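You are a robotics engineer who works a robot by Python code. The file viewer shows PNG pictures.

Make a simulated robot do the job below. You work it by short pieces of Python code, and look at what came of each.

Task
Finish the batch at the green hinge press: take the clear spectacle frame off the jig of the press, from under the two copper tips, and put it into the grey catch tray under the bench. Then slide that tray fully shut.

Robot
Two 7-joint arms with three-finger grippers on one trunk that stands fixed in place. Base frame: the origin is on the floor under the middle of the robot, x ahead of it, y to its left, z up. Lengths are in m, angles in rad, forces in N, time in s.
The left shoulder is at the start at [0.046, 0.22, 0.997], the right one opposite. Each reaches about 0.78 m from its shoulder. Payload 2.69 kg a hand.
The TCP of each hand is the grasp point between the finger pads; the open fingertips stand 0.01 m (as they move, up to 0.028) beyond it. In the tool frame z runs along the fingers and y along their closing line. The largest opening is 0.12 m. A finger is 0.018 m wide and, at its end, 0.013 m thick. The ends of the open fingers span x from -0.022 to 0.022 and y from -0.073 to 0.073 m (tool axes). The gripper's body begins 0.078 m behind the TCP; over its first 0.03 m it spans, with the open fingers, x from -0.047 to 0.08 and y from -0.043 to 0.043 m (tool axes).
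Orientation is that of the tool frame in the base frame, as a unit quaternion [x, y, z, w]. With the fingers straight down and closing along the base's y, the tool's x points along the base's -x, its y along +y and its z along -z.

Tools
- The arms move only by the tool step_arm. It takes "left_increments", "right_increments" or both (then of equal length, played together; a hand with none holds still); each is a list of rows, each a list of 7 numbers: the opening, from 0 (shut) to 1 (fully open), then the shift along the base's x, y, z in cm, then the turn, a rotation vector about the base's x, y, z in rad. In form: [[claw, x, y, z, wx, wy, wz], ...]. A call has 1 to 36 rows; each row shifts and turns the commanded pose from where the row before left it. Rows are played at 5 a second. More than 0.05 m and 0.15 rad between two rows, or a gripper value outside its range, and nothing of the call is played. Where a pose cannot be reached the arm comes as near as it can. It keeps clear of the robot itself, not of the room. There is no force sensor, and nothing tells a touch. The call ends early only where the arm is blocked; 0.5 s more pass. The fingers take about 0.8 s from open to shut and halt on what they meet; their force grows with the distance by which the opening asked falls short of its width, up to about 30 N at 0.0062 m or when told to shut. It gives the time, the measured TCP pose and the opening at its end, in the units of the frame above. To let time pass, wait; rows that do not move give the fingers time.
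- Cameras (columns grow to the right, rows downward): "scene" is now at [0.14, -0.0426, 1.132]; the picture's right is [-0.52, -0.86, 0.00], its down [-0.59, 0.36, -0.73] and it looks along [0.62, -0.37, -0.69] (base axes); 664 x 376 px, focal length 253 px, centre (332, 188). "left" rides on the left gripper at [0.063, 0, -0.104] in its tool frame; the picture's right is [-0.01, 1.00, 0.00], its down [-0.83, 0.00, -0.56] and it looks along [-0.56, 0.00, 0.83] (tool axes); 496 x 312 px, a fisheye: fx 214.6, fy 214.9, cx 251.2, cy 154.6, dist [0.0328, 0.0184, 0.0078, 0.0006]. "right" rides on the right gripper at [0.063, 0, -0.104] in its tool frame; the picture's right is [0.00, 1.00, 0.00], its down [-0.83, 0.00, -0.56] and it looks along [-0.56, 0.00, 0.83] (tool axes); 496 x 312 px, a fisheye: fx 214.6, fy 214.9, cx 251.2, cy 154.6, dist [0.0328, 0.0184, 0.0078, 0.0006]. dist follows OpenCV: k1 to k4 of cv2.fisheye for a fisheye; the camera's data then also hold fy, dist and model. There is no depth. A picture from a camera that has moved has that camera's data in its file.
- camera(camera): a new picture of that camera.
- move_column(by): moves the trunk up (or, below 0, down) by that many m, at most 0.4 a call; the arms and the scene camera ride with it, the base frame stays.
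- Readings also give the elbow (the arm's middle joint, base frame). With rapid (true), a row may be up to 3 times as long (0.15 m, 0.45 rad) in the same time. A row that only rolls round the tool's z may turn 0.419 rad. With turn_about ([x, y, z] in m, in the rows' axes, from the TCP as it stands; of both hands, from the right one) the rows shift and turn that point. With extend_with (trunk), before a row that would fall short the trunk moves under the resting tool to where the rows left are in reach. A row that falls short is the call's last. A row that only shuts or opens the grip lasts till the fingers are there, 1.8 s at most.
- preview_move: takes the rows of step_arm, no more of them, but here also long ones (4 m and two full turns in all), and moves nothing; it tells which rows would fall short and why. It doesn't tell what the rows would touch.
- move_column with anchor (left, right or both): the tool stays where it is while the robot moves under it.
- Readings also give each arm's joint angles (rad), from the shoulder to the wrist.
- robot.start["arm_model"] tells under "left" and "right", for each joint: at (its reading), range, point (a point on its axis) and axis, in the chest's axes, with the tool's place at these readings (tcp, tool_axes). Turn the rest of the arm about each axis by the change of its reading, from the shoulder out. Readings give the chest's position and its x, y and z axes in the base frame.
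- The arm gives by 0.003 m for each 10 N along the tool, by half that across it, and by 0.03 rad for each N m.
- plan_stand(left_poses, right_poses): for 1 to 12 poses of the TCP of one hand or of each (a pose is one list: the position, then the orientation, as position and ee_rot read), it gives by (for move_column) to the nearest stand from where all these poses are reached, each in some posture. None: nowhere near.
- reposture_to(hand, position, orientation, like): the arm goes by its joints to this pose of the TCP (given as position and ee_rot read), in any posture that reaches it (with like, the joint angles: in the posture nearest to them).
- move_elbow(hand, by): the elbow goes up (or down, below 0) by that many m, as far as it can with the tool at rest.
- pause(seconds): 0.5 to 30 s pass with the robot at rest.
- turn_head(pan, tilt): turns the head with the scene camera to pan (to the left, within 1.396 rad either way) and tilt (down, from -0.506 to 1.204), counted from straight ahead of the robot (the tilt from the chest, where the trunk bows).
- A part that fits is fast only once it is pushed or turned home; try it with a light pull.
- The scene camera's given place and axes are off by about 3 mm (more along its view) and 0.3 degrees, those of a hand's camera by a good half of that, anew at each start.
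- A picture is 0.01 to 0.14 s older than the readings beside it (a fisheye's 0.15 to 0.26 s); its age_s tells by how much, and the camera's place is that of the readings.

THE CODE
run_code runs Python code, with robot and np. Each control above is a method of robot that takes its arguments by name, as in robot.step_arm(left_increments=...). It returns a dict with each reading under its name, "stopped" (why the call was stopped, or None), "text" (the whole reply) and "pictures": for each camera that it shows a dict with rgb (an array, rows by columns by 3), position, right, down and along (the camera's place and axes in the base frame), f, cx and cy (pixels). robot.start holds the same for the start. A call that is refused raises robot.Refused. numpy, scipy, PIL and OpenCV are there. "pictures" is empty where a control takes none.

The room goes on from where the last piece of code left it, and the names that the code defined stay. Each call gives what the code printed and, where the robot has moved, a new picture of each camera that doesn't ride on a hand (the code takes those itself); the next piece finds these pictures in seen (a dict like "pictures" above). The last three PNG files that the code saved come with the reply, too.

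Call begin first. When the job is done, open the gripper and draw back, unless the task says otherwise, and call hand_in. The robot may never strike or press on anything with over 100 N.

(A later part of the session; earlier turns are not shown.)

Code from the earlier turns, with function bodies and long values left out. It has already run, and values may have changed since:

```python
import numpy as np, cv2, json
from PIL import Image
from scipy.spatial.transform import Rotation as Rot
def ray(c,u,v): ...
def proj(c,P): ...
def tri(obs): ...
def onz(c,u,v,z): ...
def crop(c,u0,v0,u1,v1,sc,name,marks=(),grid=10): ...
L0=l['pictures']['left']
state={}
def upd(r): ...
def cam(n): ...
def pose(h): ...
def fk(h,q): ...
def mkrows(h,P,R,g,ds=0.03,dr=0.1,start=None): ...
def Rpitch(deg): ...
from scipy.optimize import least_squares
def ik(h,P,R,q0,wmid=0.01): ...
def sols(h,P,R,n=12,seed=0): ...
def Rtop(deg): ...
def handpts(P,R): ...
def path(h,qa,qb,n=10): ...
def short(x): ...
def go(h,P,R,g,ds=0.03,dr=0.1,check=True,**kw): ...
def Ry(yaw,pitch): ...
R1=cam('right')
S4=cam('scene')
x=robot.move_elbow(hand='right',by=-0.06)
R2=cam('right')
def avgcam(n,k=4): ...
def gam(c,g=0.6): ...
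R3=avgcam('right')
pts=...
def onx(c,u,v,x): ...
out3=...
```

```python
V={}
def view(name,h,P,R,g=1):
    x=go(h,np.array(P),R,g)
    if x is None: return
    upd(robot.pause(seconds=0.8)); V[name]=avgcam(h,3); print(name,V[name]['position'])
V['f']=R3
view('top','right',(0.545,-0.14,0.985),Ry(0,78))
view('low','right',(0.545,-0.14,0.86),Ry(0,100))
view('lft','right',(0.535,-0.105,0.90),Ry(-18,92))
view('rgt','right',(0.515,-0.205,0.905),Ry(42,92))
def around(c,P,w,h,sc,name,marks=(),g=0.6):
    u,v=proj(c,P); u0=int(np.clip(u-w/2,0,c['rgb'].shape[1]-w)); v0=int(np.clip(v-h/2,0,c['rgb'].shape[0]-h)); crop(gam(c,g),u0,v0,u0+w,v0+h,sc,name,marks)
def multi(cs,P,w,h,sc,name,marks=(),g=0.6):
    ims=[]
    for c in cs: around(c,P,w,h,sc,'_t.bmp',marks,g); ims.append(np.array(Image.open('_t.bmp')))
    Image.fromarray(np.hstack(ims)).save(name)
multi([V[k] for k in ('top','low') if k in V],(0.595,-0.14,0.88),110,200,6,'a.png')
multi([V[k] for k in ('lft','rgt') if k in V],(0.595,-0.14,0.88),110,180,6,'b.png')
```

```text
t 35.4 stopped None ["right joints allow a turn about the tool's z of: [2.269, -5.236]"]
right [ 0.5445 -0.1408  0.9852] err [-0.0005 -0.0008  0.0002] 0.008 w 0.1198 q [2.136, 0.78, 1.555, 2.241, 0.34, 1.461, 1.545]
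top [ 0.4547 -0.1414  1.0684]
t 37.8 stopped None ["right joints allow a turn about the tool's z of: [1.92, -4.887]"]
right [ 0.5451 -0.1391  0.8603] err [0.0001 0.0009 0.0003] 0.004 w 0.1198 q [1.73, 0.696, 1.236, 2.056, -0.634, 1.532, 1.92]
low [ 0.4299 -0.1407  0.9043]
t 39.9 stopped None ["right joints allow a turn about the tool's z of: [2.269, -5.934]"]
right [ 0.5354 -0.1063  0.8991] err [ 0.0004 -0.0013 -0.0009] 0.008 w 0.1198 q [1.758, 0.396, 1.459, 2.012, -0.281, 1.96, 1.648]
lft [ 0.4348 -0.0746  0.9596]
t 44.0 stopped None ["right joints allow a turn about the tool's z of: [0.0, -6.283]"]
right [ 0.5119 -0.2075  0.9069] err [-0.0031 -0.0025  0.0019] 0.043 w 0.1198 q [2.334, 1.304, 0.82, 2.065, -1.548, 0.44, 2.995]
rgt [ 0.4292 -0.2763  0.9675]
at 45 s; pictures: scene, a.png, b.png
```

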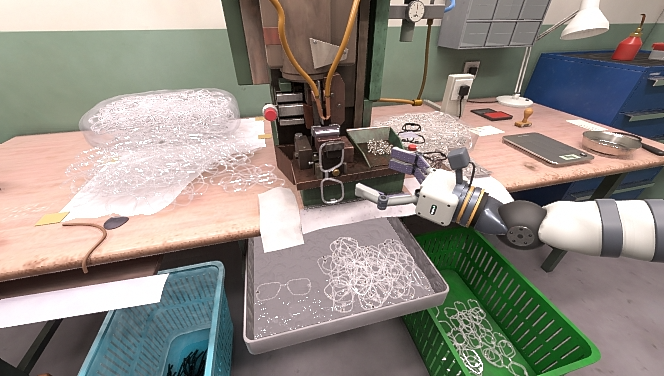

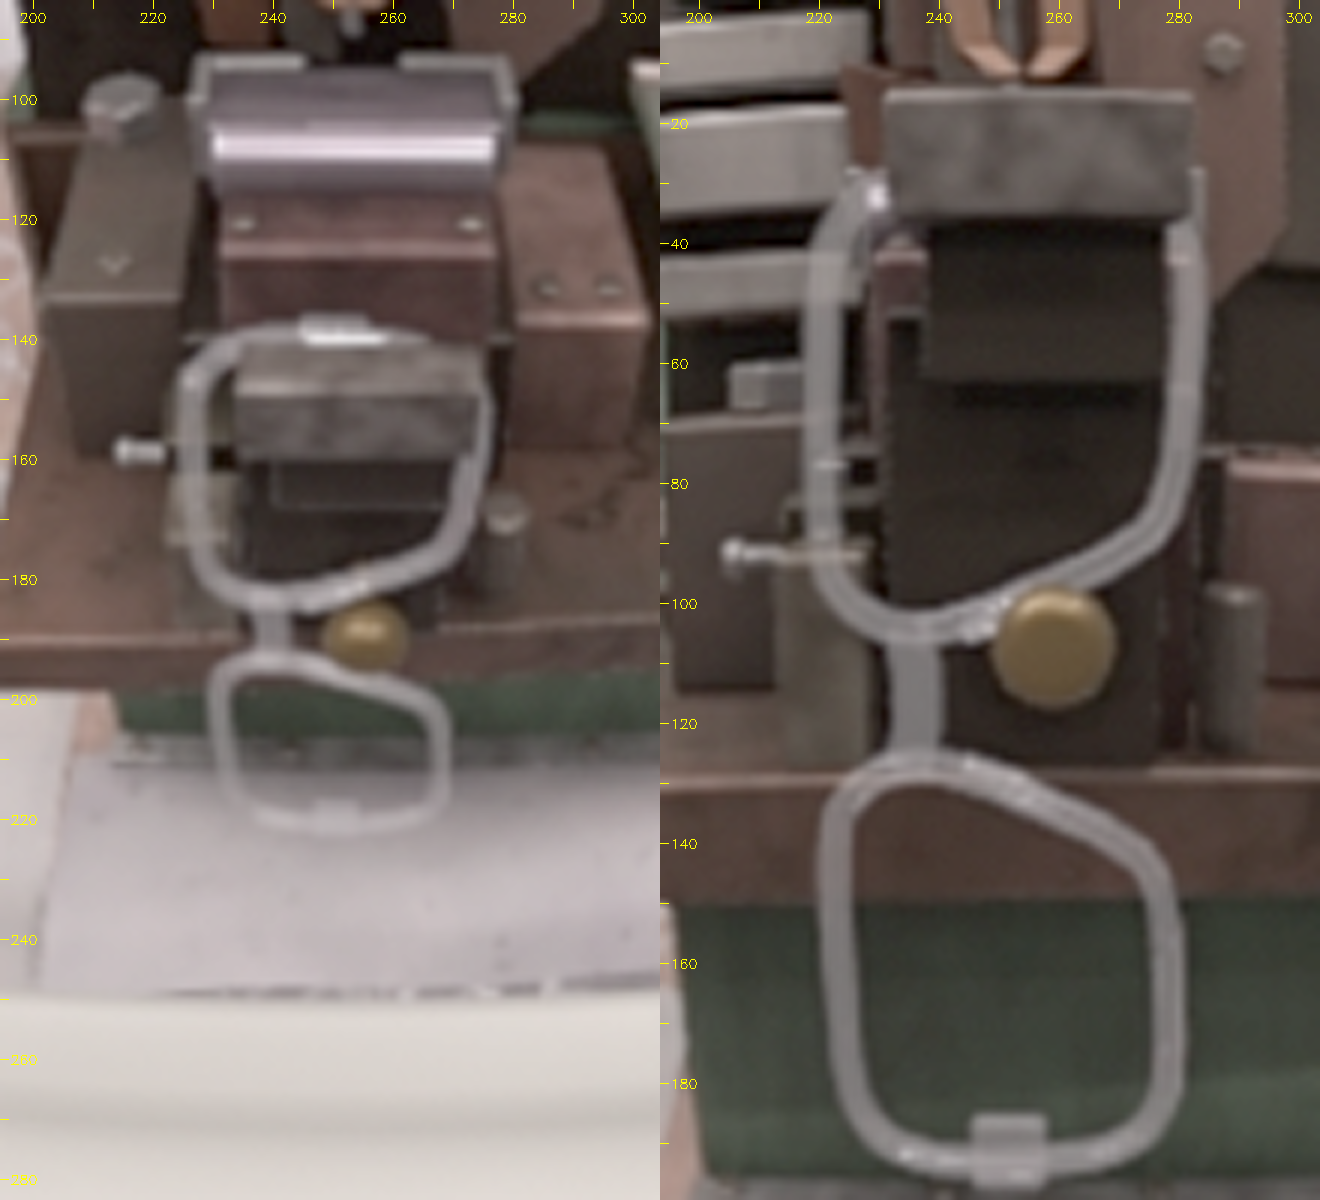

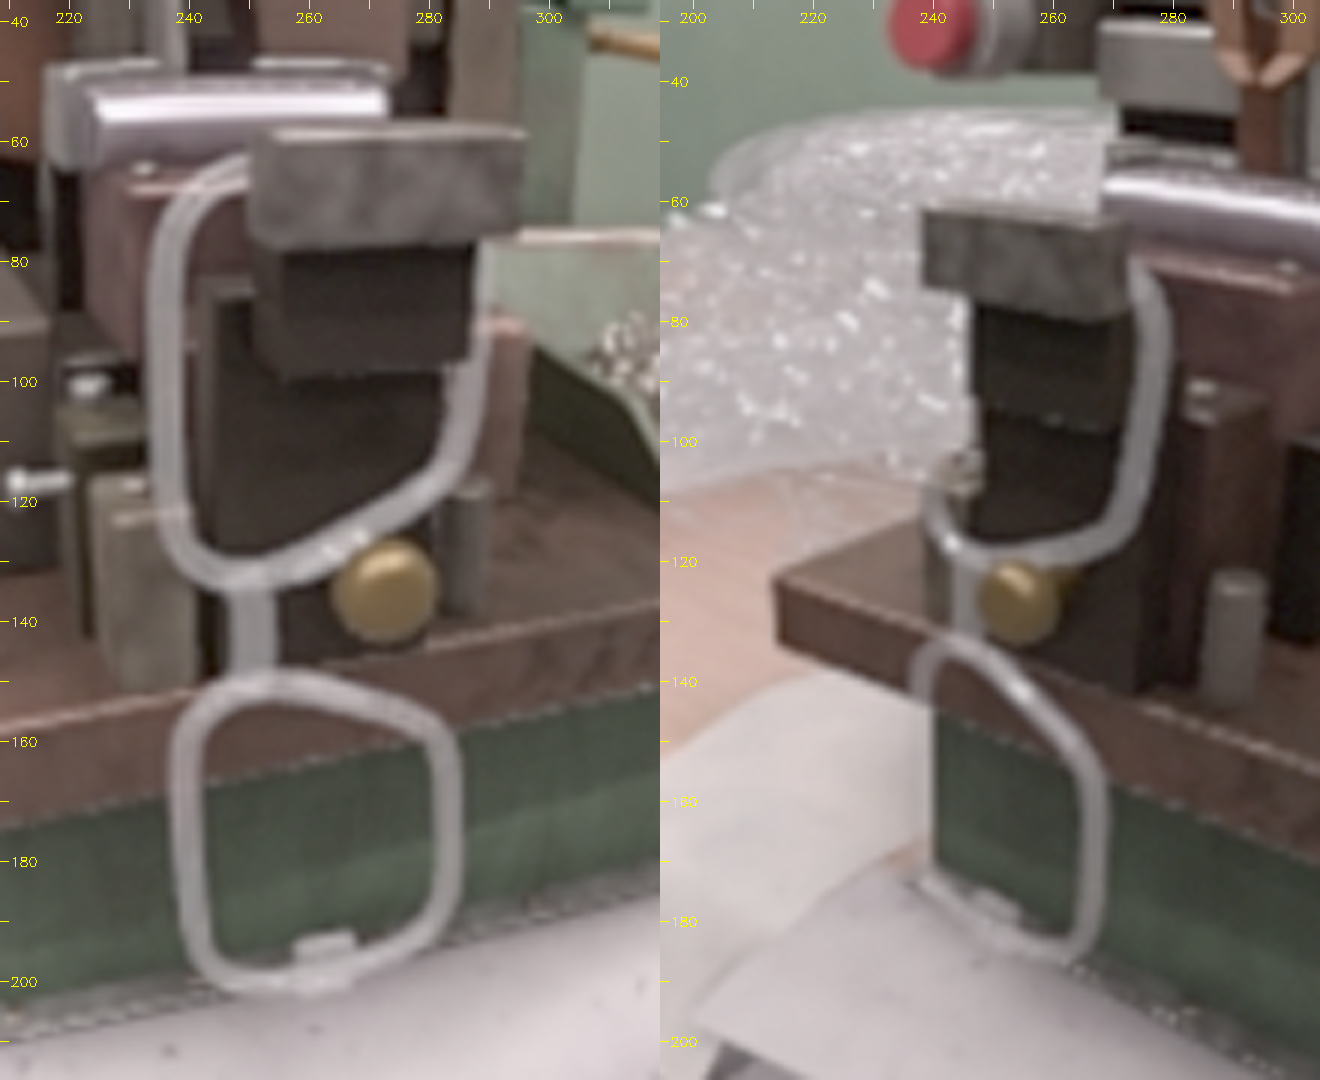

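```python
cv_={'top':(200,33,100,99),'low':(200,699,20,123),'lft':(220,69,40,21),'rgt':(200,693,40,81)}
def px(k,x,y): a=cv_[k]; return (k,a[0]+(x-a[1])/6,a[2]+(y-a[3])/6)
V['R1']=R1
F={'lipTL':[px('top',236,392),px('low',885,92),px('lft',262,134),px('rgt',922,211),('f',238,96),('R1',214,17.5)],
'lipTR':[px('top',481,391),px('low',1191,94),px('lft',525,131),px('rgt',1087,224),('f',283.5,96)],
'lipBL':[px('top',239,460),px('low',886,215),px('lft',262,247),px('rgt',924,288),('f',238,113.5),('R1',214.5,28.5)],
'lipBR':[px('top',474,457),px('low',1190,215),px('lft',521,239),px('rgt',1085,310),('f',282.5,112.7)],
'lipbTL':[px('top',236,348),px('lft',250,133)],
'lipbTR':[px('top',478,346),px('rgt',1130,219)],
'bridge':[px('top',272,630),px('low',916,697),px('lft',252,632),px('rgt',966,605),('f',241.7,166),('R1',223.5,77)],
'brass':[px('top',366,637),px('low',1054,648),px('lft',385,592),px('rgt',1019,603),('f',260.7,164.3),('R1',229.5,73.5)],
'hinge':[px('top',337,818),px('low',1009,1152),px('lft',325,963),px('rgt',990,925),('f',253.7,215),('R1',230,127.5)],
'peg':[px('top',506,512),px('low',1232,594),px('lft',466,488),px('rgt',1236,582),('f',286,145),('R1',262.5,69.5)],
'blk2BL':[px('top',272,507),px('low',923,380),px('lft',282,380),px('rgt',970,412),('f',243.5,130.5)],
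'screw':[px('top',126,451),px('low',735,551),px('lft',20,482),('f',214,136)],
'tableTL':[px('rgt',775,580),('f',185,173),('R1',194.5,81.5)],
'tableBL':[px('rgt',778,640),('f',186.5,185.5),('R1',195.5,92)],
}
def corr(c,m):
    A=np.array([c['right'],c['down'],c['along']]).T; d=dict(c)
    d['position']=np.array(c['position'])+A@m[:3]; B=A@Rot.from_rotvec(m[3:6]).as_matrix()
    d['right'],d['down'],d['along']=B.T; return d
names=list(F); vn=list(V)
X0=np.concatenate([np.zeros(6),np.zeros(6*len(vn))]+[tri([(V[k],u,v) for k,u,v in F[n]])[0] for n in names])
def cams(X): return {k:corr(V[k],X[:6]+X[6+6*i:12+6*i]) for i,k in enumerate(vn)}
def res(X):
    C=cams(X); o=6+6*len(vn); r=[X[:3]/.002,X[3:6]/.003]
    for i in range(len(vn)): r+=[X[6+6*i:9+6*i]/.0005,X[9+6*i:12+6*i]/.002]
    for i,n in enumerate(names):
        for k,u,v in F[n]: r.append((proj(C[k],X[o+3*i:o+3*i+3])-[u,v])/.5)
    return np.concatenate(r)
so=least_squares(res,X0); X=so.x; mR=X[:6]; print('mount',mR.round(4),'cost',so.cost,(res(X0)**2).sum()/2)
C=cams(X); o=6+6*len(vn); PT={}
for i,k in enumerate(vn): print(k,X[6+6*i:12+6*i].round(4))
for i,n in enumerate(names):
    PT[n]=X[o+3*i:o+3*i+3]; print(n,PT[n].round(4),X0[o+3*i:o+3*i+3].round(4),np.round(max(np.linalg.norm(proj(C[k],PT[n])-[u,v]) for k,u,v in F[n]),1))
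```

```text
mount [ 0.0014 -0.0005  0.0039 -0.005   0.0033  0.0004] cost 78.18782794778672 538.1519826470715
f [-0.0005  0.0001 -0.0005 -0.0015 -0.0006 -0.0009]
top [ 0.0003  0.0003  0.0001 -0.0015  0.0006  0.0004]
low [-0.0002 -0.001   0.      0.0031  0.     -0.0008]
lft [ 0.0002 -0.0001 -0.      0.0005 -0.0004  0.0001]
rgt [-0.001  -0.0006 -0.0001  0.003  -0.0036 -0.0011]
R1 [ 0.0013  0.0012  0.0008 -0.0058  0.0054  0.0027]
lipTL [ 0.5888 -0.1286  0.9384] [ 0.587  -0.1266  0.941 ] 1.2
lipTR [ 0.5877 -0.1632  0.9391] [ 0.5883 -0.1621  0.9405] 0.4
lipBL [ 0.5889 -0.1286  0.9244] [ 0.5871 -0.1265  0.9271] 0.9
lipBR [ 0.5878 -0.1634  0.9252] [ 0.5885 -0.1623  0.9263] 1.4
lipbTL [ 0.5974 -0.1287  0.9381] [ 0.5968 -0.1261  0.9402] 0.6
lipbTR [ 0.5972 -0.1638  0.9393] [ 0.5992 -0.1622  0.9397] 0.1
bridge [ 0.5994 -0.1307  0.8642] [ 0.5978 -0.1284  0.8662] 0.4
brass [ 0.5917 -0.1485  0.8724] [ 0.59   -0.1463  0.8744] 0.8
hinge [ 0.5933 -0.1432  0.7978] [ 0.5917 -0.141   0.7994] 0.5
peg [ 0.6197 -0.1757  0.8754] [ 0.6184 -0.1738  0.8775] 0.7
blk2BL [ 0.596  -0.1329  0.9045] [ 0.5975 -0.1311  0.9047] 1.9
screw [ 0.6309 -0.1012  0.8801] [ 0.6327 -0.0983  0.8804] 0.6
tableTL [ 0.604  -0.0701  0.8503] [ 0.5984 -0.0704  0.855 ] 0.7
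tableBL [ 0.6042 -0.0688  0.8334] [ 0.5991 -0.069   0.8383] 0.6
at 45 s; pictures: none, as the robot has not moved
```

```python
def poly(k,L): return np.array([px(k,*p)[1:] for p in L])
def dpoly(q,Pl):
    best=1e9
    for a,b in zip(Pl[:-1],Pl[1:]):
        t=np.clip((q-a)@(b-a)/((b-a)@(b-a)),0,1); best=min(best,np.linalg.norm(q-a-t*(b-a)))
    return best
def depth(k,p,others):
    o,d=ray(C[k],*px(k,*p)[1:]); out=[]
    for k2,Pl in others:
        xs=np.arange(0.58,0.62,0.0002); Ps=[o+d*(x-o[0])/d[0] for x in xs]; e=[dpoly(proj(C[k2],P),Pl) for P in Ps]; i=int(np.argmin(e)); out.append((k2,Ps[i].round(4),round(e[i],1)))
    return out
UR=[('rgt',poly('rgt',[(1140,275),(1152,300),(1155,340),(1150,400),(1143,455),(1130,515)]))]
UL=[('lft',poly('lft',[(205,183),(180,210),(167,260),(165,350),(168,440),(175,520),(190,555)]))]
LR=[('rgt',poly('rgt',[(1085,770),(1093,800),(1094,860),(1090,915),(1080,945)])),('lft',poly('lft',[(437,730),(446,770),(448,840),(445,890),(432,930)]))]
LL=[('lft',poly('lft',[(195,715),(186,750),(186,820),(190,880),(198,930),(210,962)]))]
for p in ((1187,270),(1187,350),(1180,440)): print('UR',depth('low',p,UR))
for p in ((826,260),(820,350),(821,450),(824,540)): print('UL',depth('low',p,UL))
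for p in ((1163,900),(1168,1000),(1167,1080)): print('LR',depth('low',p,LR))
for p in ((836,850),(838,950),(845,1050)): print('LL',depth('low',p,LL))
# top rim along its ray in the top view
for x in (0.599,0.601,0.603,0.605): print('top rim',onx(C['top'],*px('top',333,334)[1:],x).round(4), 'from lft',onx(C['lft'],*px('lft',248,168)[1:],x).round(4),'from top',onx(C['top'],*px('top',235,345)[1:],x).round(4))
```

```text
UR [('rgt', array([ 0.6038, -0.1654,  0.9197]), np.float64(0.0))]
UR [('rgt', array([ 0.6032, -0.1655,  0.9094]), np.float64(0.0))]
UR [('rgt', array([ 0.6026, -0.1649,  0.8977]), np.float64(0.0))]
UL [('lft', array([ 0.6038, -0.1199,  0.9208]), np.float64(0.0))]
UL [('lft', array([ 0.6028, -0.119 ,  0.9092]), np.float64(0.0))]
UL [('lft', array([ 0.602 , -0.119 ,  0.8963]), np.float64(0.0))]
UL [('lft', array([ 0.6004, -0.1193,  0.8848]), np.float64(0.0))]
LR [('rgt', array([ 0.5958, -0.1642,  0.8367]), np.float64(0.0)), ('lft', array([ 0.5978, -0.1645,  0.8359]), np.float64(0.0))]
LR [('rgt', array([ 0.5956, -0.1658,  0.8215]), np.float64(0.1)), ('lft', array([ 0.5952, -0.1657,  0.8217]), np.float64(0.0))]
LR [('rgt', array([ 0.594 , -0.1662,  0.8093]), np.float64(0.1)), ('lft', array([ 0.5944, -0.1662,  0.8091]), np.float64(0.0))]
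LL [('lft', array([ 0.598 , -0.1196,  0.8431]), np.float64(0.0))]
LL [('lft', array([ 0.597 , -0.1193,  0.8286]), np.float64(0.0))]
LL [('lft', array([ 0.5946, -0.1198,  0.8139]), np.float64(0.0))]
top rim [ 0.599  -0.1425  0.9399] from lft [ 0.599  -0.1294  0.9331] from top [ 0.599  -0.128   0.9377]
top rim [ 0.601  -0.1425  0.9381] from lft [ 0.601  -0.13    0.9328] from top [ 0.601  -0.1277  0.9359]
top rim [ 0.603  -0.1425  0.9363] from lft [ 0.603  -0.1307  0.9325] from top [ 0.603  -0.1275  0.9341]
top rim [ 0.605  -0.1425  0.9345] from lft [ 0.605  -0.1313  0.9322] from top [ 0.605  -0.1273  0.9322]
at 45 s; pictures: none, as the robot has not moved
```

```python
go('right',np.array((0.51,-0.17,0.87)),Ry(15,92),1)
go('right',np.array((0.52,-0.143,0.825)),Ry(0,95),0.6)
upd(robot.pause(seconds=0.8)); V['pre']=avgcam('right',3)
Image.fromarray(gam(V['pre'],.8)['rgb']).resize((1488,936),Image.LANCZOS).save('a.png')
def Ru(yaw,pitch): return Rot.from_euler('z',yaw,degrees=True)*Rpitch(pitch)
for P,y,a in (((0.55,0.03,0.87),-90,52),((0.55,0.03,0.87),-80,52),((0.54,0.03,0.88),-75,45)):
    rows=mkrows('left',P,Ru(y,a),1); print(P,y,a,robot.preview_move(left_increments=rows)['text'])
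    print(ik('left',np.array(P),Ru(y,a),np.array(state['left_joint angles']),0.01))
# bench edge and papers
for n,o in {'paper corner L':[(S4,265,252),(L0,218,151)],'paper corner R':[(S4,303,244),(L0,218,151)],'paper corner L2':[(S4,265,252),(L0,248,150)]}.items(): print(n,tri(o))
```

```text
t 46.3 stopped None ["right joints allow a turn about the tool's z of: [1.047, -4.712]"]
right [ 0.5121 -0.1687  0.8684] err [ 0.0021  0.0013 -0.0016] 0.044 w 0.1198 q [2.129, 0.984, 0.824, 2.269, -0.688, 1.148, 2.189]
t 47.7 stopped None ["right joints allow a turn about the tool's z of: [1.92, -3.665]"]
right [ 0.5192 -0.1419  0.8249] err [-0.0008  0.0011 -0.0001] 0.004 w 0.0719 q [1.881, 0.621, 0.948, 2.115, -0.518, 1.681, 2.086]
(0.55, 0.03, 0.87) -90 52 every row is in reach
(array([ 2.12665491,  0.49639832,  1.34648729,  1.12712147, -0.54723493,
       -1.04231585, -1.24007842]), np.float64(3.484582378852991e-07), np.float64(2.8998867166702805e-06), np.float64(0.8404050875112379))
(0.55, 0.03, 0.87) -80 52 every row is in reach
(array([ 2.11922357,  0.59486741,  1.39381972,  1.3434782 , -0.73468675,
       -0.84128585, -0.96506472]), np.float64(2.393952203061983e-07), np.float64(1.375537229407981e-06), np.float64(0.8478364322267704))
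(0.54, 0.03, 0.88) -75 45 every row is in reach
(array([ 2.16684846,  0.60224418,  1.43645732,  1.45137623, -0.99058958,
       -0.87550249, -0.63162151]), np.float64(2.9928003511589617e-07), np.float64(1.7108803477540562e-06), np.float64(0.8002115391996472))
paper corner L (array([ 0.41614126, -0.00939492,  0.89704241]), [array([ 10.4, -19.1]), array([  8.8, -11.8])])
paper corner R (array([ 0.5572584 , -0.05987434,  0.71804311]), [array([ 1. , -0.8]), array([ 0.8, -0.4])])
paper corner L2 (array([0.56092157, 0.02669332, 0.70959727]), [array([0., 0.]), array([0., 0.])])
at 49 s; pictures: scene, a.png
```

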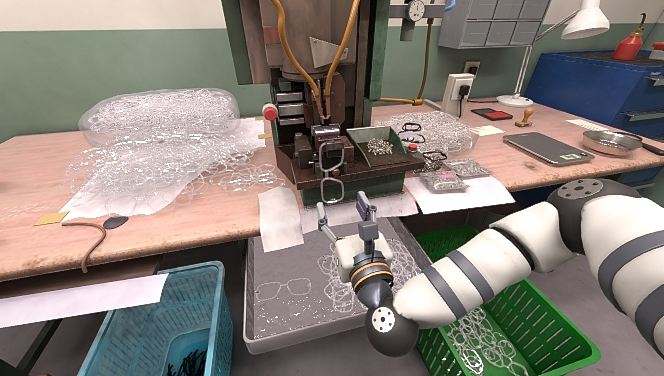

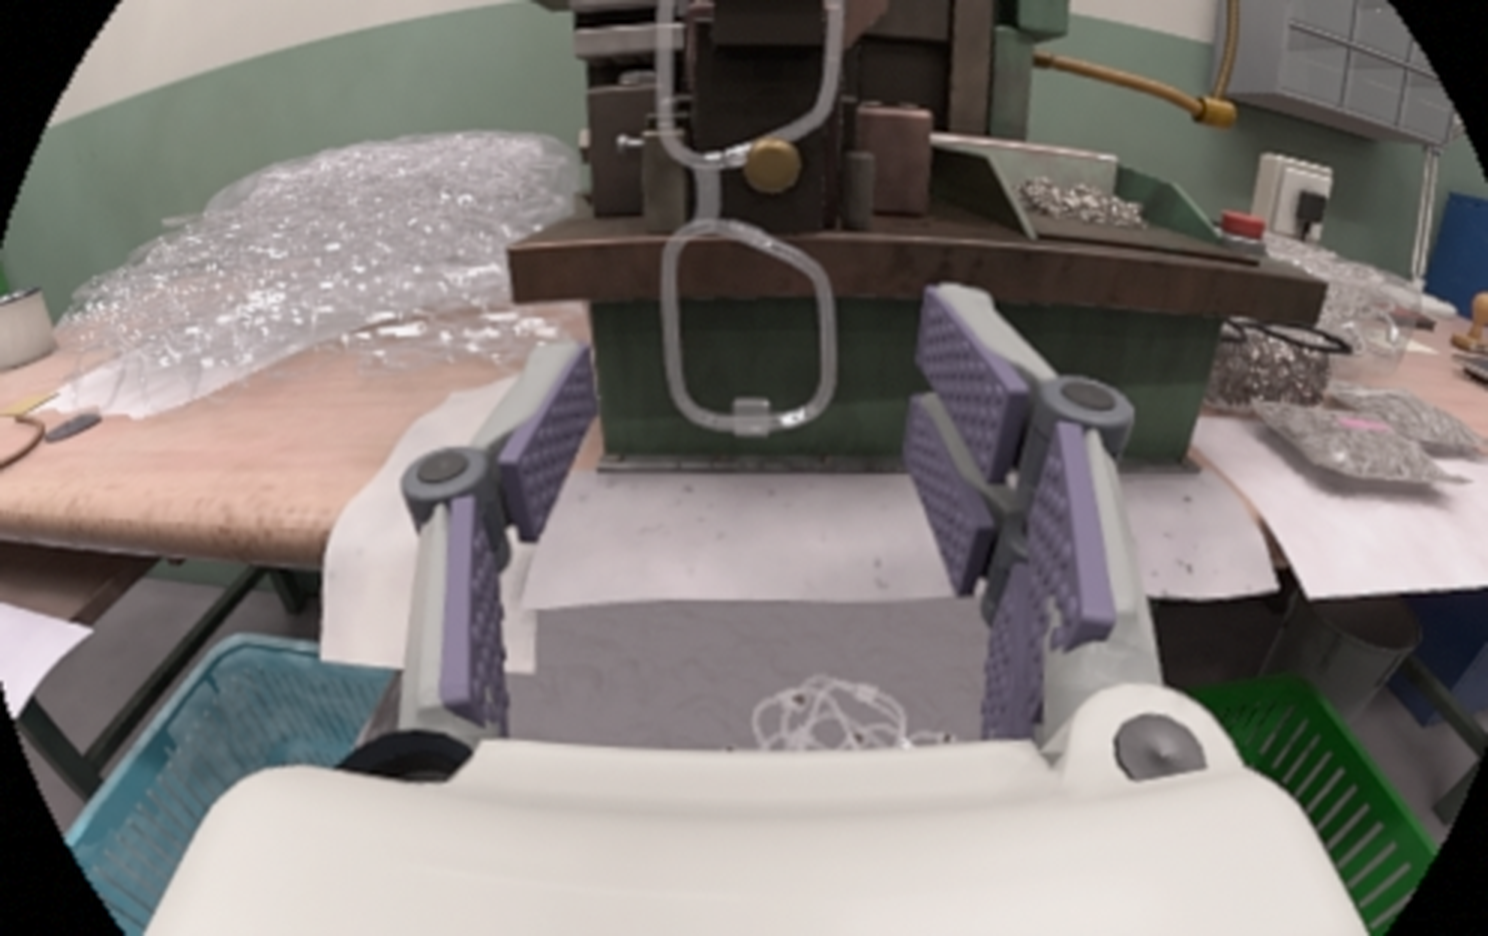

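```python
go('left',np.array((0.50,0.14,0.96)),Ru(-60,35),1)
go('left',np.array((0.555,0.035,0.875)),Ru(-90,50),1)
upd(robot.pause(seconds=0.8)); L2=avgcam('left',3); print(L2['position'])
def flip(c): 
    d=dict(c); d['rgb']=c['rgb'][::-1,::-1].copy(); H,W=c['rgb'].shape[:2]; d['cx']=W-1-c['cx']; d['cy']=H-1-c['cy']; d['right']=-np.array(c['right']); d['down']=-np.array(c['down']); return d
L2=flip(L2)
Image.fromarray(gam(L2,.8)['rgb']).resize((1488,936),Image.LANCZOS).save('a.png')
```

```text
t 51.4 stopped None ["left joints allow a turn about the tool's z of: [2.793, -3.665]"]
left [0.5033 0.1413 0.9589] err [ 0.0033  0.0013 -0.0011] 0.005 w 0.1199 q [2.468, 0.855, 1.414, 1.655, -1.093, -1.159, -0.26]
t 53.1 stopped None ["left joints allow a turn about the tool's z of: [1.92, -4.887]"]
left [0.5536 0.0356 0.8745] err [-0.0014  0.0006 -0.0005] 0.008 w 0.1199 q [2.009, 0.494, 1.614, 1.093, -0.813, -1.162, -1.114]
[0.5531 0.1562 0.8933]
at 54 s; pictures: scene, a.png
```

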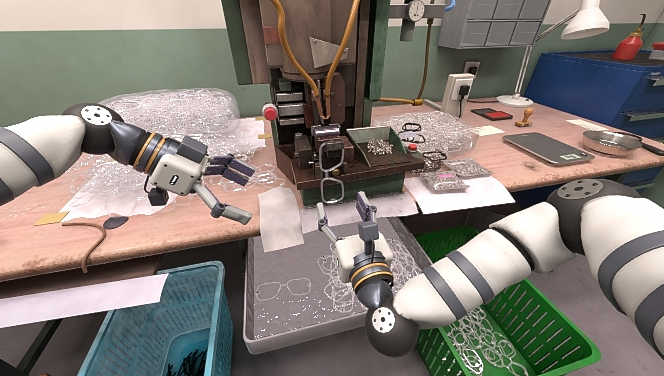

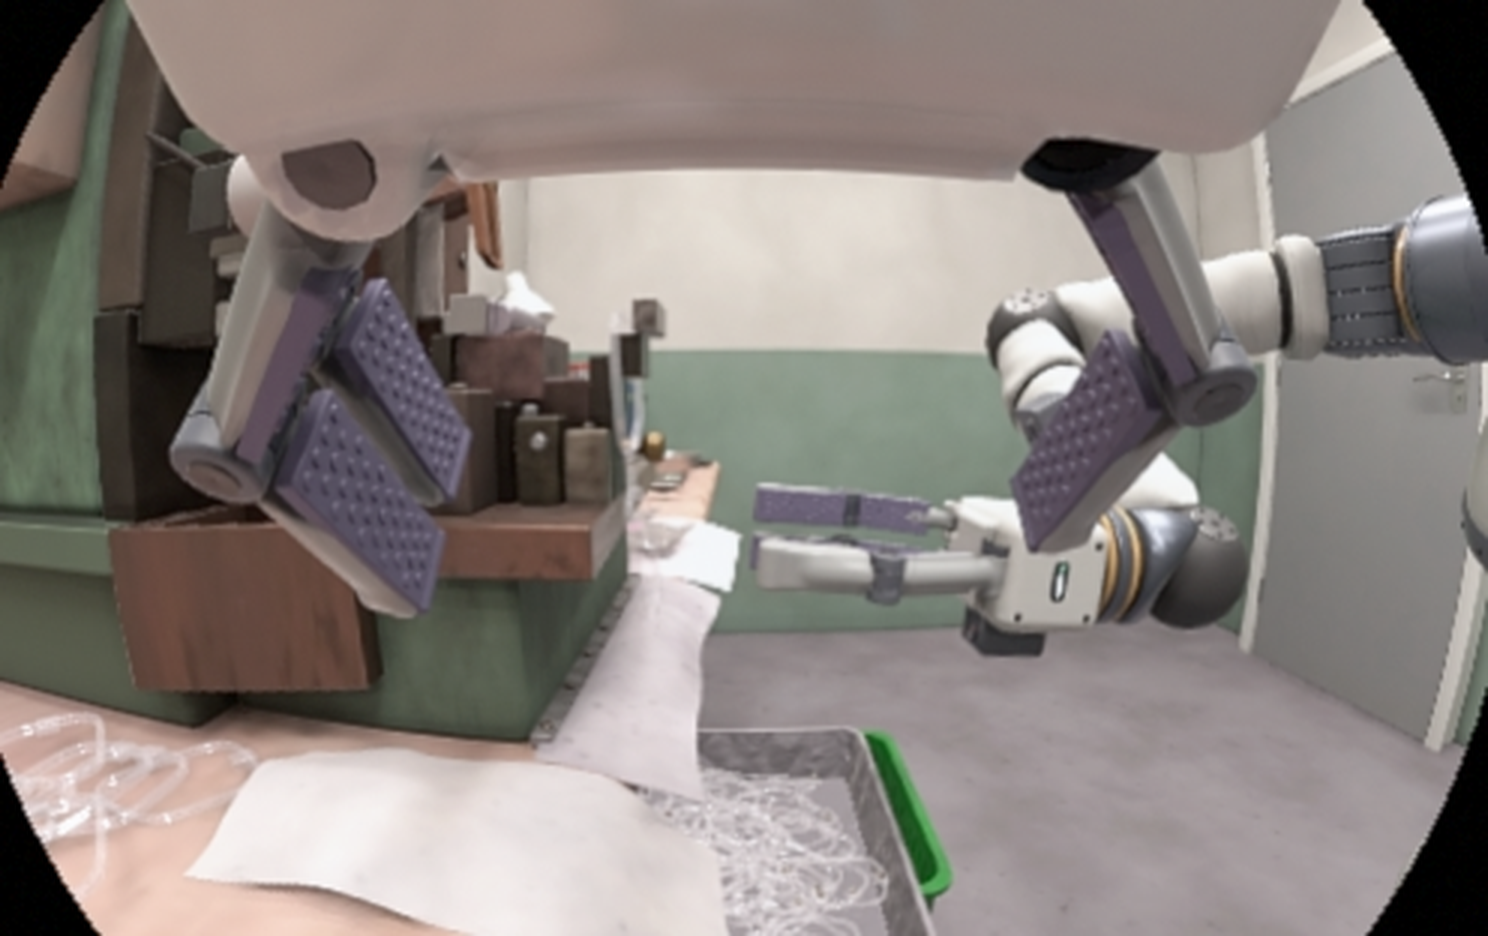

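```python
go('left',np.array((0.587,0.025,0.87)),Ru(-90,50),1)
x=robot.step_arm(right_increments=[[0.52,0,0,0,0,0,0]]*2); upd(x); short(x); print(state['right_gripper_width'])
upd(robot.pause(seconds=0.8))
def look():
    global Lc,Rc
    Lc=flip(avgcam('left',3)); Rc=corr(avgcam('right',3),mR)
look(); print(Lc['position'],pose('right')[0],pose('right')[1].as_matrix()[:,2])
crop(gam(Lc,.7),190,80,330,230,7,'a.png')
crop(gam(Rc,.7),150,0,370,200,5,'b.png')
```

```text
t 54.8 stopped None ["left joints allow a turn about the tool's z of: [1.745, -4.538]"]
left [0.5872 0.0247 0.8699] err [ 0.0002 -0.0003 -0.0001] 0.01 w 0.1199 q [2.005, 0.298, 1.618, 0.724, -0.782, -1.288, -1.253]
t 55.8 stopped None ["right joints allow a turn about the tool's z of: [1.92, -3.665]"]
0.0622
[0.588  0.1442 0.8894] [ 0.5191 -0.1422  0.8246] [0.99627555 0.0027036  0.08618416]
at 57 s; pictures: scene, a.png, b.png
```

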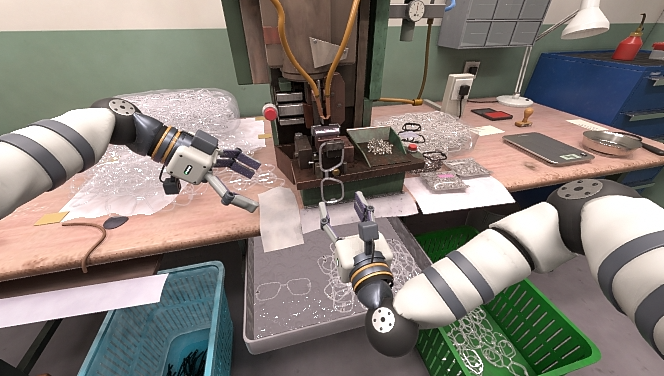

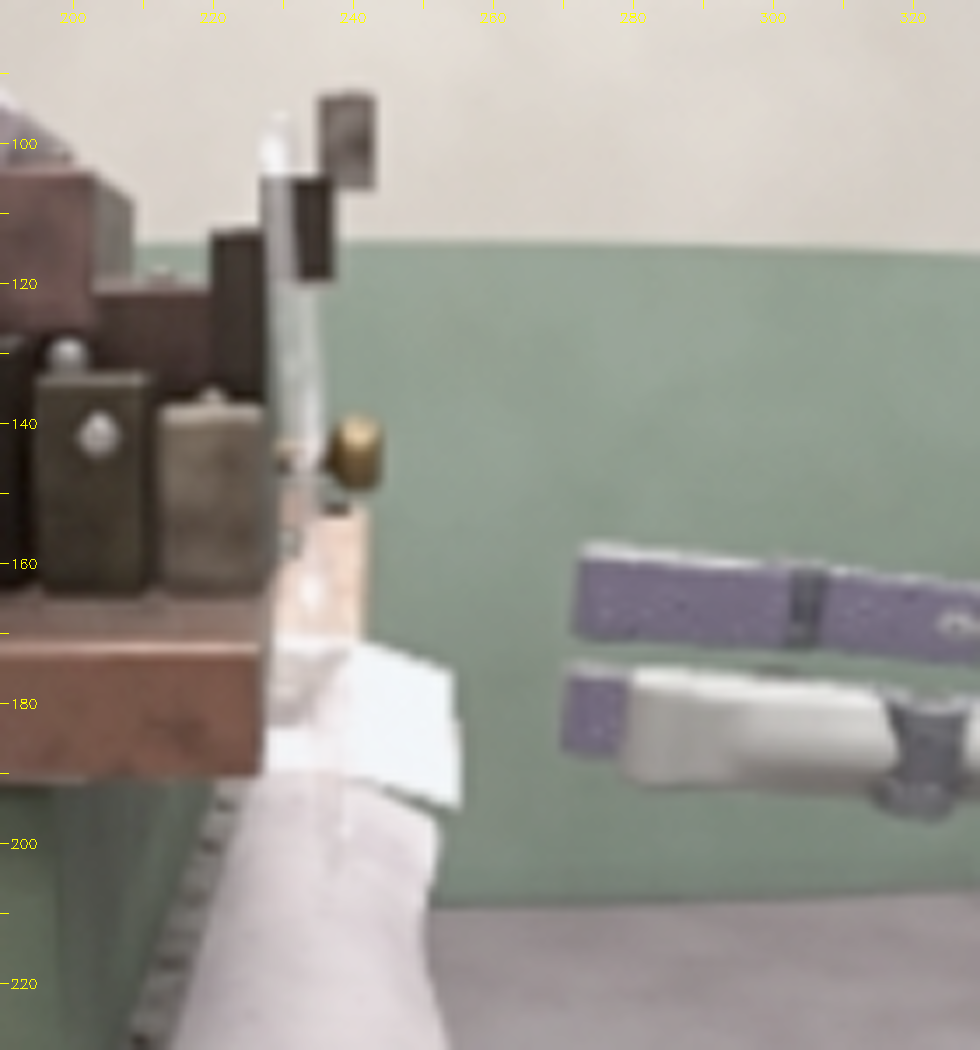

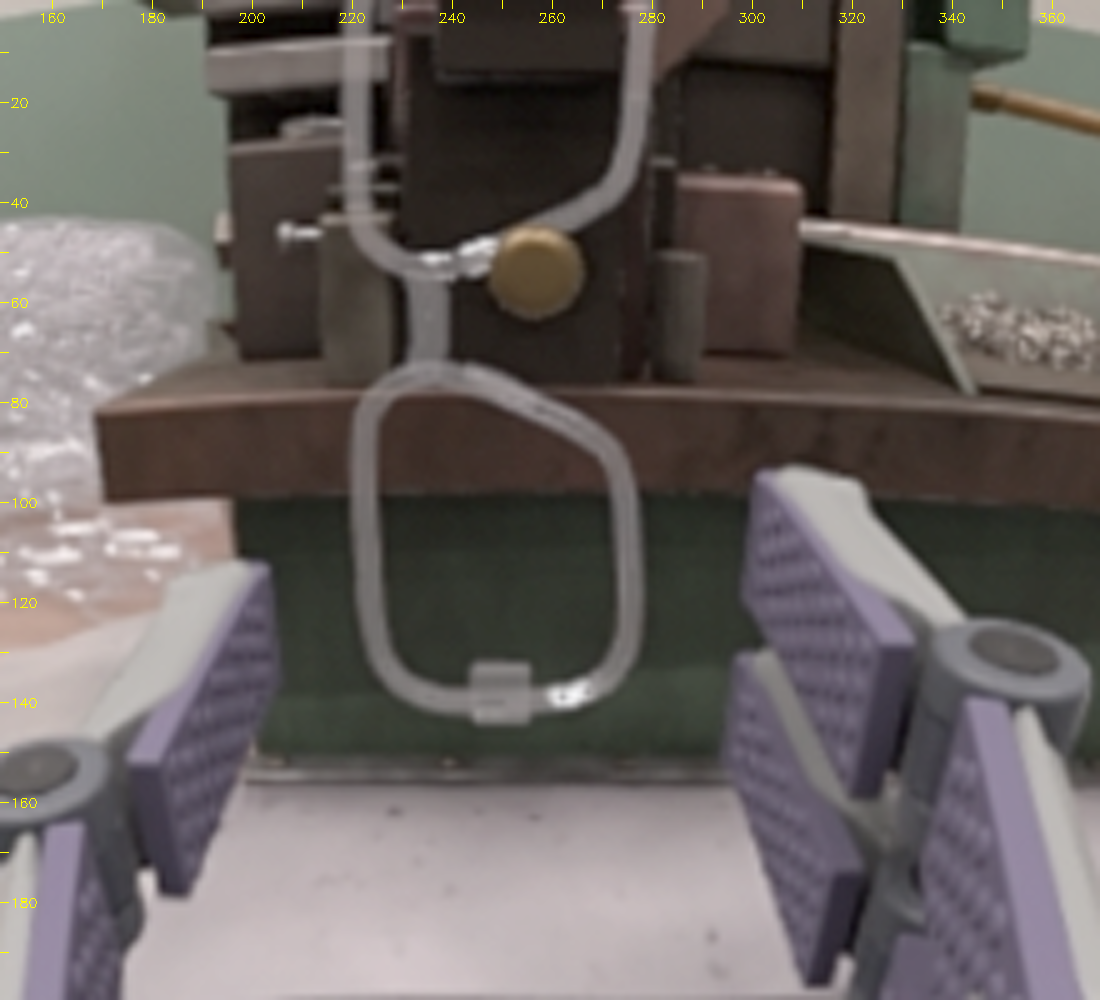

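```python
def ony(c,u,v,y):
    o,d=ray(c,u,v); return o+d*(y-o[1])/d[1]
for n,(u,v,y) in {'lip front top':(243,93,-.1286),'lip back top':(235,93,-.1286),'lip bottom':(243,106.5,-.15),'blk2 top':(232,104.7,-.133),'blk2 front bot':(237.3,119.5,-.15),'frame top':(229.5,95.5,-.143),
 'knob front':(244,144.5,-.1485),'knob back':(236.5,144.5,-.1485),'knob top':(240.3,139.3,-.1485),'knob bot':(240.3,149.7,-.1485),'table top':(227.5,172.5,-.07),'table bot':(227.3,190.5,-.07),'frame bot':(238.7,199,-.143),'left rim':(236,190,-.119),
 'upf top':(272.7,158.5,-.173),'upf bot':(271.3,171,-.173),'lof top':(270.3,175,-.173),'lof bot':(269.7,187,-.173),'sf top':(279,176,-.111),'sf bot':(278,190.5,-.111)}.items(): print(n,ony(Lc,u,v,y).round(4))
p,R=pose('right'); w=state['right_gripper_width']
def tool_on_y(c,u,v,yt):
    o,d=ray(c,u,v); o=R.inv().apply(o-p); d=R.inv().apply(d); return o+d*(yt-o[1])/d[1]
for n,(u,v,s_) in {'upf top':(300.8,94.5,1),'upf bot':(298.5,122,1),'lof top':(296.8,131,1),'lof bot':(294.5,152,1),'sf top':(203.3,112.5,-1),'sf bot':(205.5,137,-1),'upf pad rear top':(326,129,1),'sf pad rear top':(181.5,153,-1)}.items(): print(n,tool_on_y(Rc,u,v,s_*w/2).round(4))
for n,(u,v,x_) in {'rimL':(222.5,100,.5965),'rimL2':(223.8,120,.595),'rimR':(275,105,.596),'rimR2':(275.8,120,.595),'hinge':(249.5,138.5,.5933),'table top':(250,78,.604),'table bot':(250,98.5,.604),'knob':(256.7,54,.59)}.items(): print(n,onx(Rc,u,v,x_).round(4))
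```

```text
lip front top [ 0.5875 -0.1286  0.9402]
lip back top [ 0.5977 -0.1286  0.9402]
lip bottom [ 0.5875 -0.15    0.9254]
blk2 top [ 0.6017 -0.133   0.9257]
blk2 front bot [ 0.5953 -0.15    0.9075]
frame top [ 0.6056 -0.143   0.9396]
knob front [ 0.5863 -0.1485  0.8734]
knob back [ 0.5965 -0.1485  0.8734]
knob top [ 0.5913 -0.1485  0.8805]
knob bot [ 0.5913 -0.1485  0.8663]
table top [ 0.6035 -0.07    0.8493]
table bot [ 0.604  -0.07    0.8304]
frame bot [ 0.5938 -0.143   0.798 ]
left rim [ 0.5966 -0.119   0.8176]
upf top [ 0.5432 -0.173   0.8511]
upf bot [ 0.545  -0.173   0.8321]
lof top [ 0.5464 -0.173   0.826 ]
lof bot [ 0.5469 -0.173   0.8073]
sf top [ 0.5437 -0.111   0.837 ]
sf bot [ 0.5445 -0.111   0.8187]
upf top [0.0249 0.0311 0.0181]
upf bot [0.0081 0.0311 0.016 ]
lof top [0.0012 0.0311 0.0174]
lof bot [-0.0137  0.0311  0.0161]
sf top [ 0.0049 -0.0311  0.0376]
sf bot [-0.014  -0.0311  0.0361]
upf pad rear top [ 0.0267  0.0311 -0.0292]
sf pad rear top [ 0.0071 -0.0311 -0.0171]
rimL [ 0.5965 -0.1195  0.8311]
rimL2 [ 0.595 -0.12   0.813]
rimR [ 0.596  -0.1654  0.8268]
rimR2 [ 0.595  -0.1667  0.8132]
hinge [ 0.5933 -0.1431  0.7955]
table top [ 0.604  -0.1434  0.8491]
table bot [ 0.604  -0.1435  0.8304]
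knob [ 0.59   -0.1487  0.8708]
at 57 s; pictures: none, as the robot has not moved
```

```python
def settle(t=0.7): upd(robot.pause(seconds=t))
def show(tag=''):
    look(); p,R=pose('right'); print(tag,'tcp',p,'z',R.as_matrix()[:,2].round(3),'x',R.as_matrix()[:,0].round(3),'w',state['right_gripper_width'])
    crop(gam(Lc,.7),190,70,310,220,7,'a.png'); crop(gam(Rc,.7),150,0,370,200,5,'b.png')
go('right',np.array((0.545,-0.1413,0.810)),Ry(0,100),0.57,ds=0.01); settle()
go('right',np.array((0.563,-0.1413,0.8115)),Ry(0,100),0.57,ds=0.006); settle()
show()
```

```text
t 57.9 stopped None ["right joints allow a turn about the tool's z of: [1.571, -3.84]"]
right [ 0.5461 -0.1426  0.8111] err [ 0.0011 -0.0013  0.0011] 0.004 w 0.0685 q [1.826, 0.564, 0.935, 1.93, -0.606, 1.651, 2.168]
t 59.5 stopped None ["right joints allow a turn about the tool's z of: [1.571, -3.84]"]
right [ 0.5633 -0.14    0.8117] err [0.0003 0.0013 0.0002] 0.004 w 0.0685 q [1.829, 0.545, 0.951, 1.861, -0.585, 1.597, 2.189]
 tcp [ 0.5632 -0.1401  0.8118] z [0.984 0.004 0.18 ] x [-0.18   0.001  0.984] w 0.0685
at 60 s; pictures: scene, a.png, b.png
```

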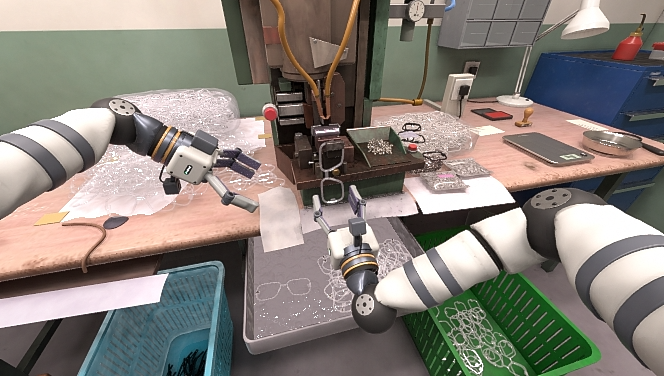

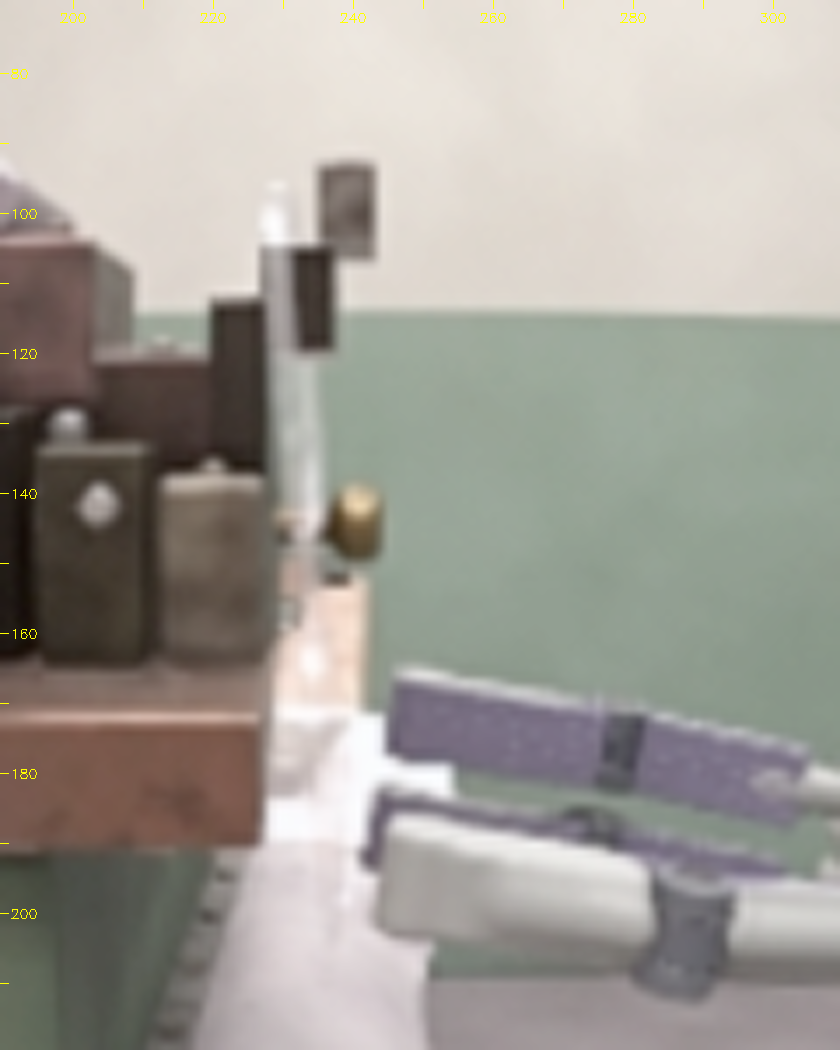

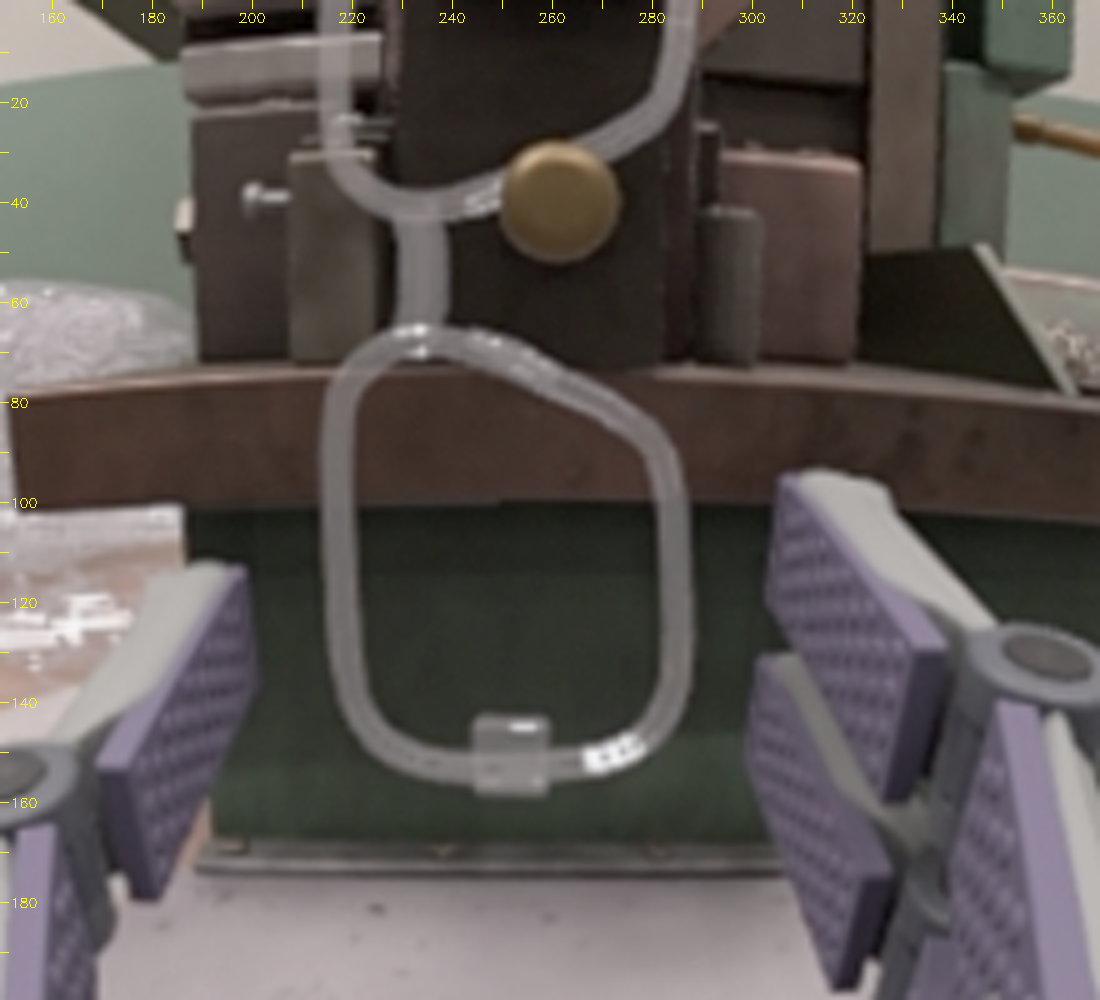

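```python
for n,(u,v,y) in {'upf top':(246,166.5,-.176),'upf bot':(244.7,178,-.176),'lof top':(243,182.5,-.176),'lof bot':(241.3,193.5,-.176),'sf top':(245,186,-.106),'sf bot':(243.5,202,-.104)}.items(): print(n,ony(Lc,u,v,y).round(4))
def rel(h,g,d,w=(0,0,0),n=1,**kw):
    rows=[[float(g)]+[float(a)*100/n for a in d]+[float(a)/n for a in w] for i in range(n)]
    x=robot.step_arm(**{h+'_increments':rows},**kw); upd(x); short(x); return x
rel('right',0.57,(0.013,0,0.0005),n=4); settle(); show()
```

```text
upf top [ 0.5831 -0.176   0.8387]
upf bot [ 0.5851 -0.176   0.821 ]
lof top [ 0.5877 -0.176   0.8139]
lof bot [ 0.5903 -0.176   0.7965]
sf top [ 0.5854 -0.106   0.8261]
sf bot [ 0.5872 -0.104   0.8066]
t 61.4 stopped None ["right joints allow a turn about the tool's z of: [1.571, -3.84]"]
 tcp [ 0.5747 -0.139   0.8111] z [0.984 0.003 0.18 ] x [-0.18  -0.     0.984] w 0.0685
at 62 s; pictures: scene, a.png, b.png
```

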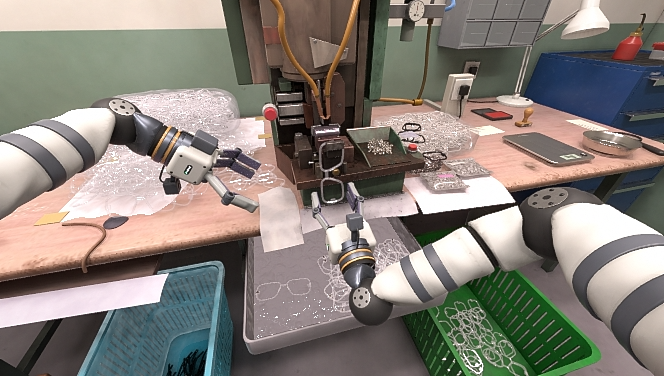

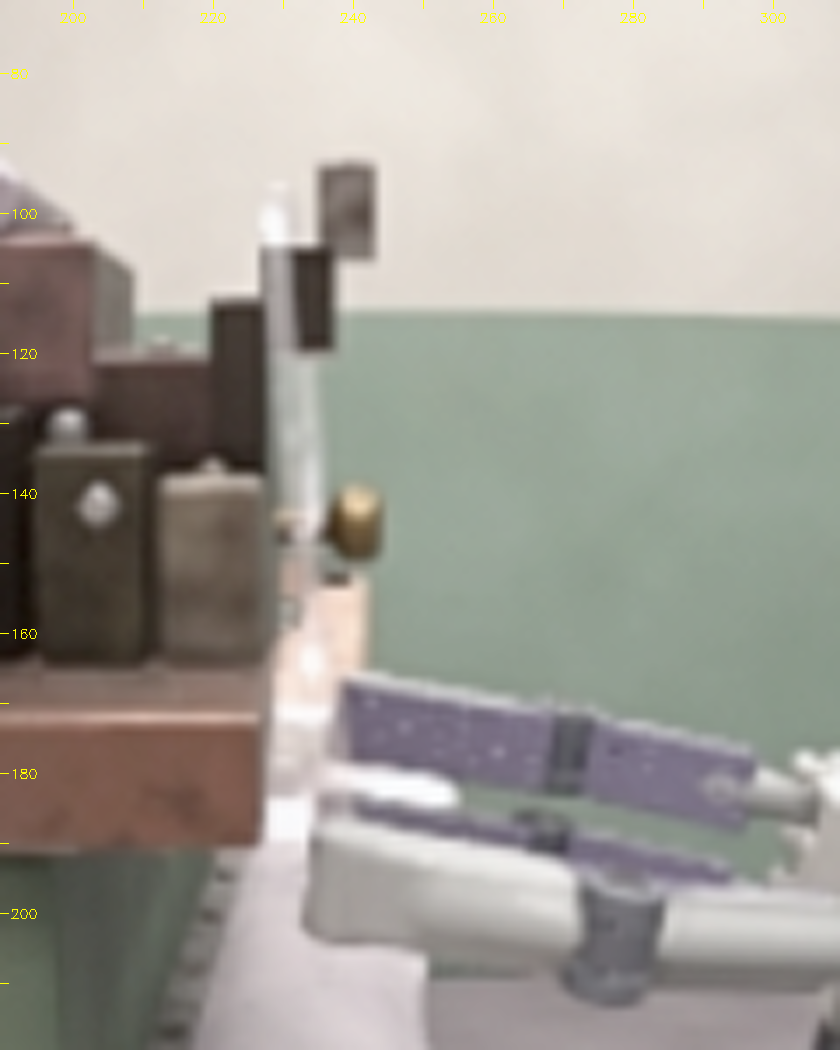

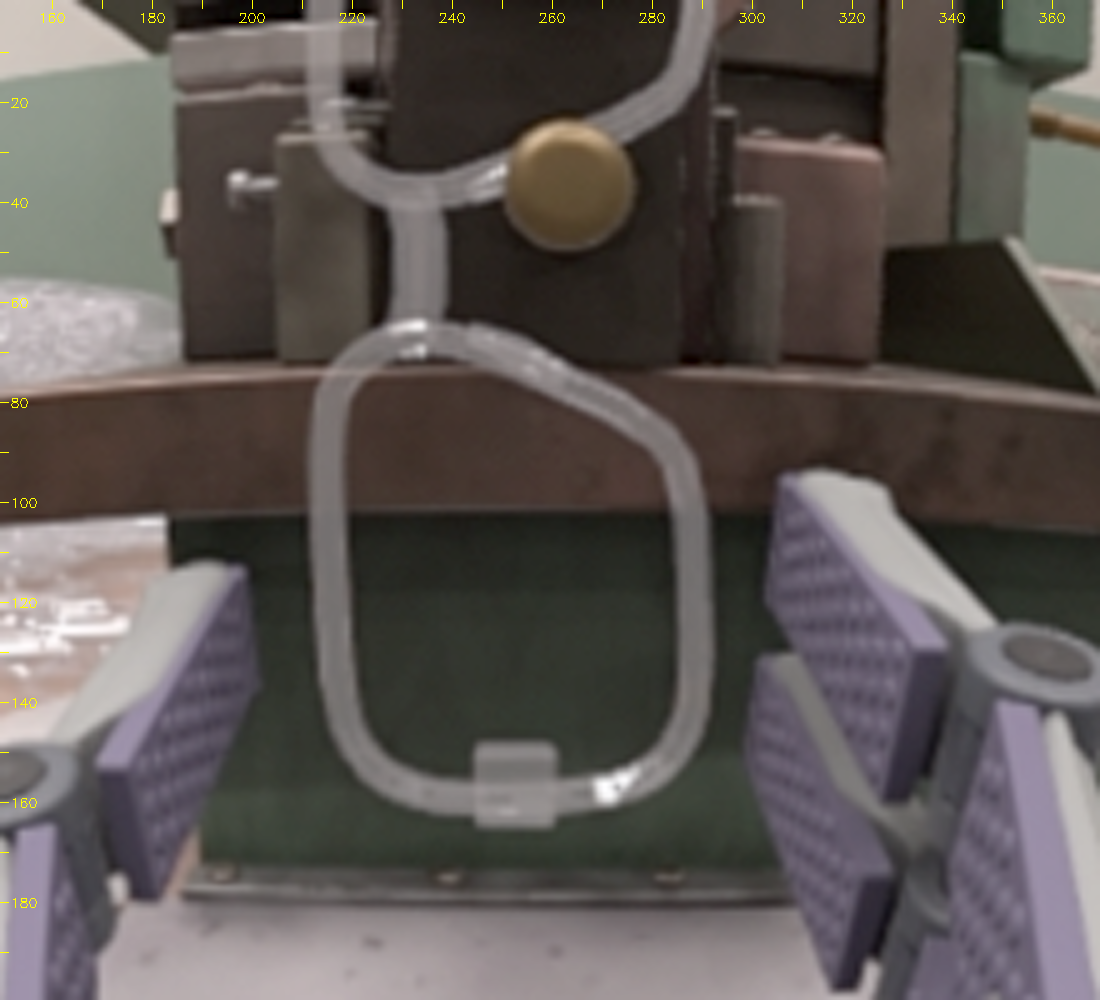

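```python
rel('right',0.57,(0.0055,-0.0015,0.0),n=3); settle(); show()
```

```text
t 63.1 stopped None ["right joints allow a turn about the tool's z of: [1.571, -3.84]"]
 tcp [ 0.5803 -0.1409  0.8112] z [0.984 0.004 0.18 ] x [-0.18   0.001  0.984] w 0.0685
at 64 s; pictures: scene, a.png, b.png
```

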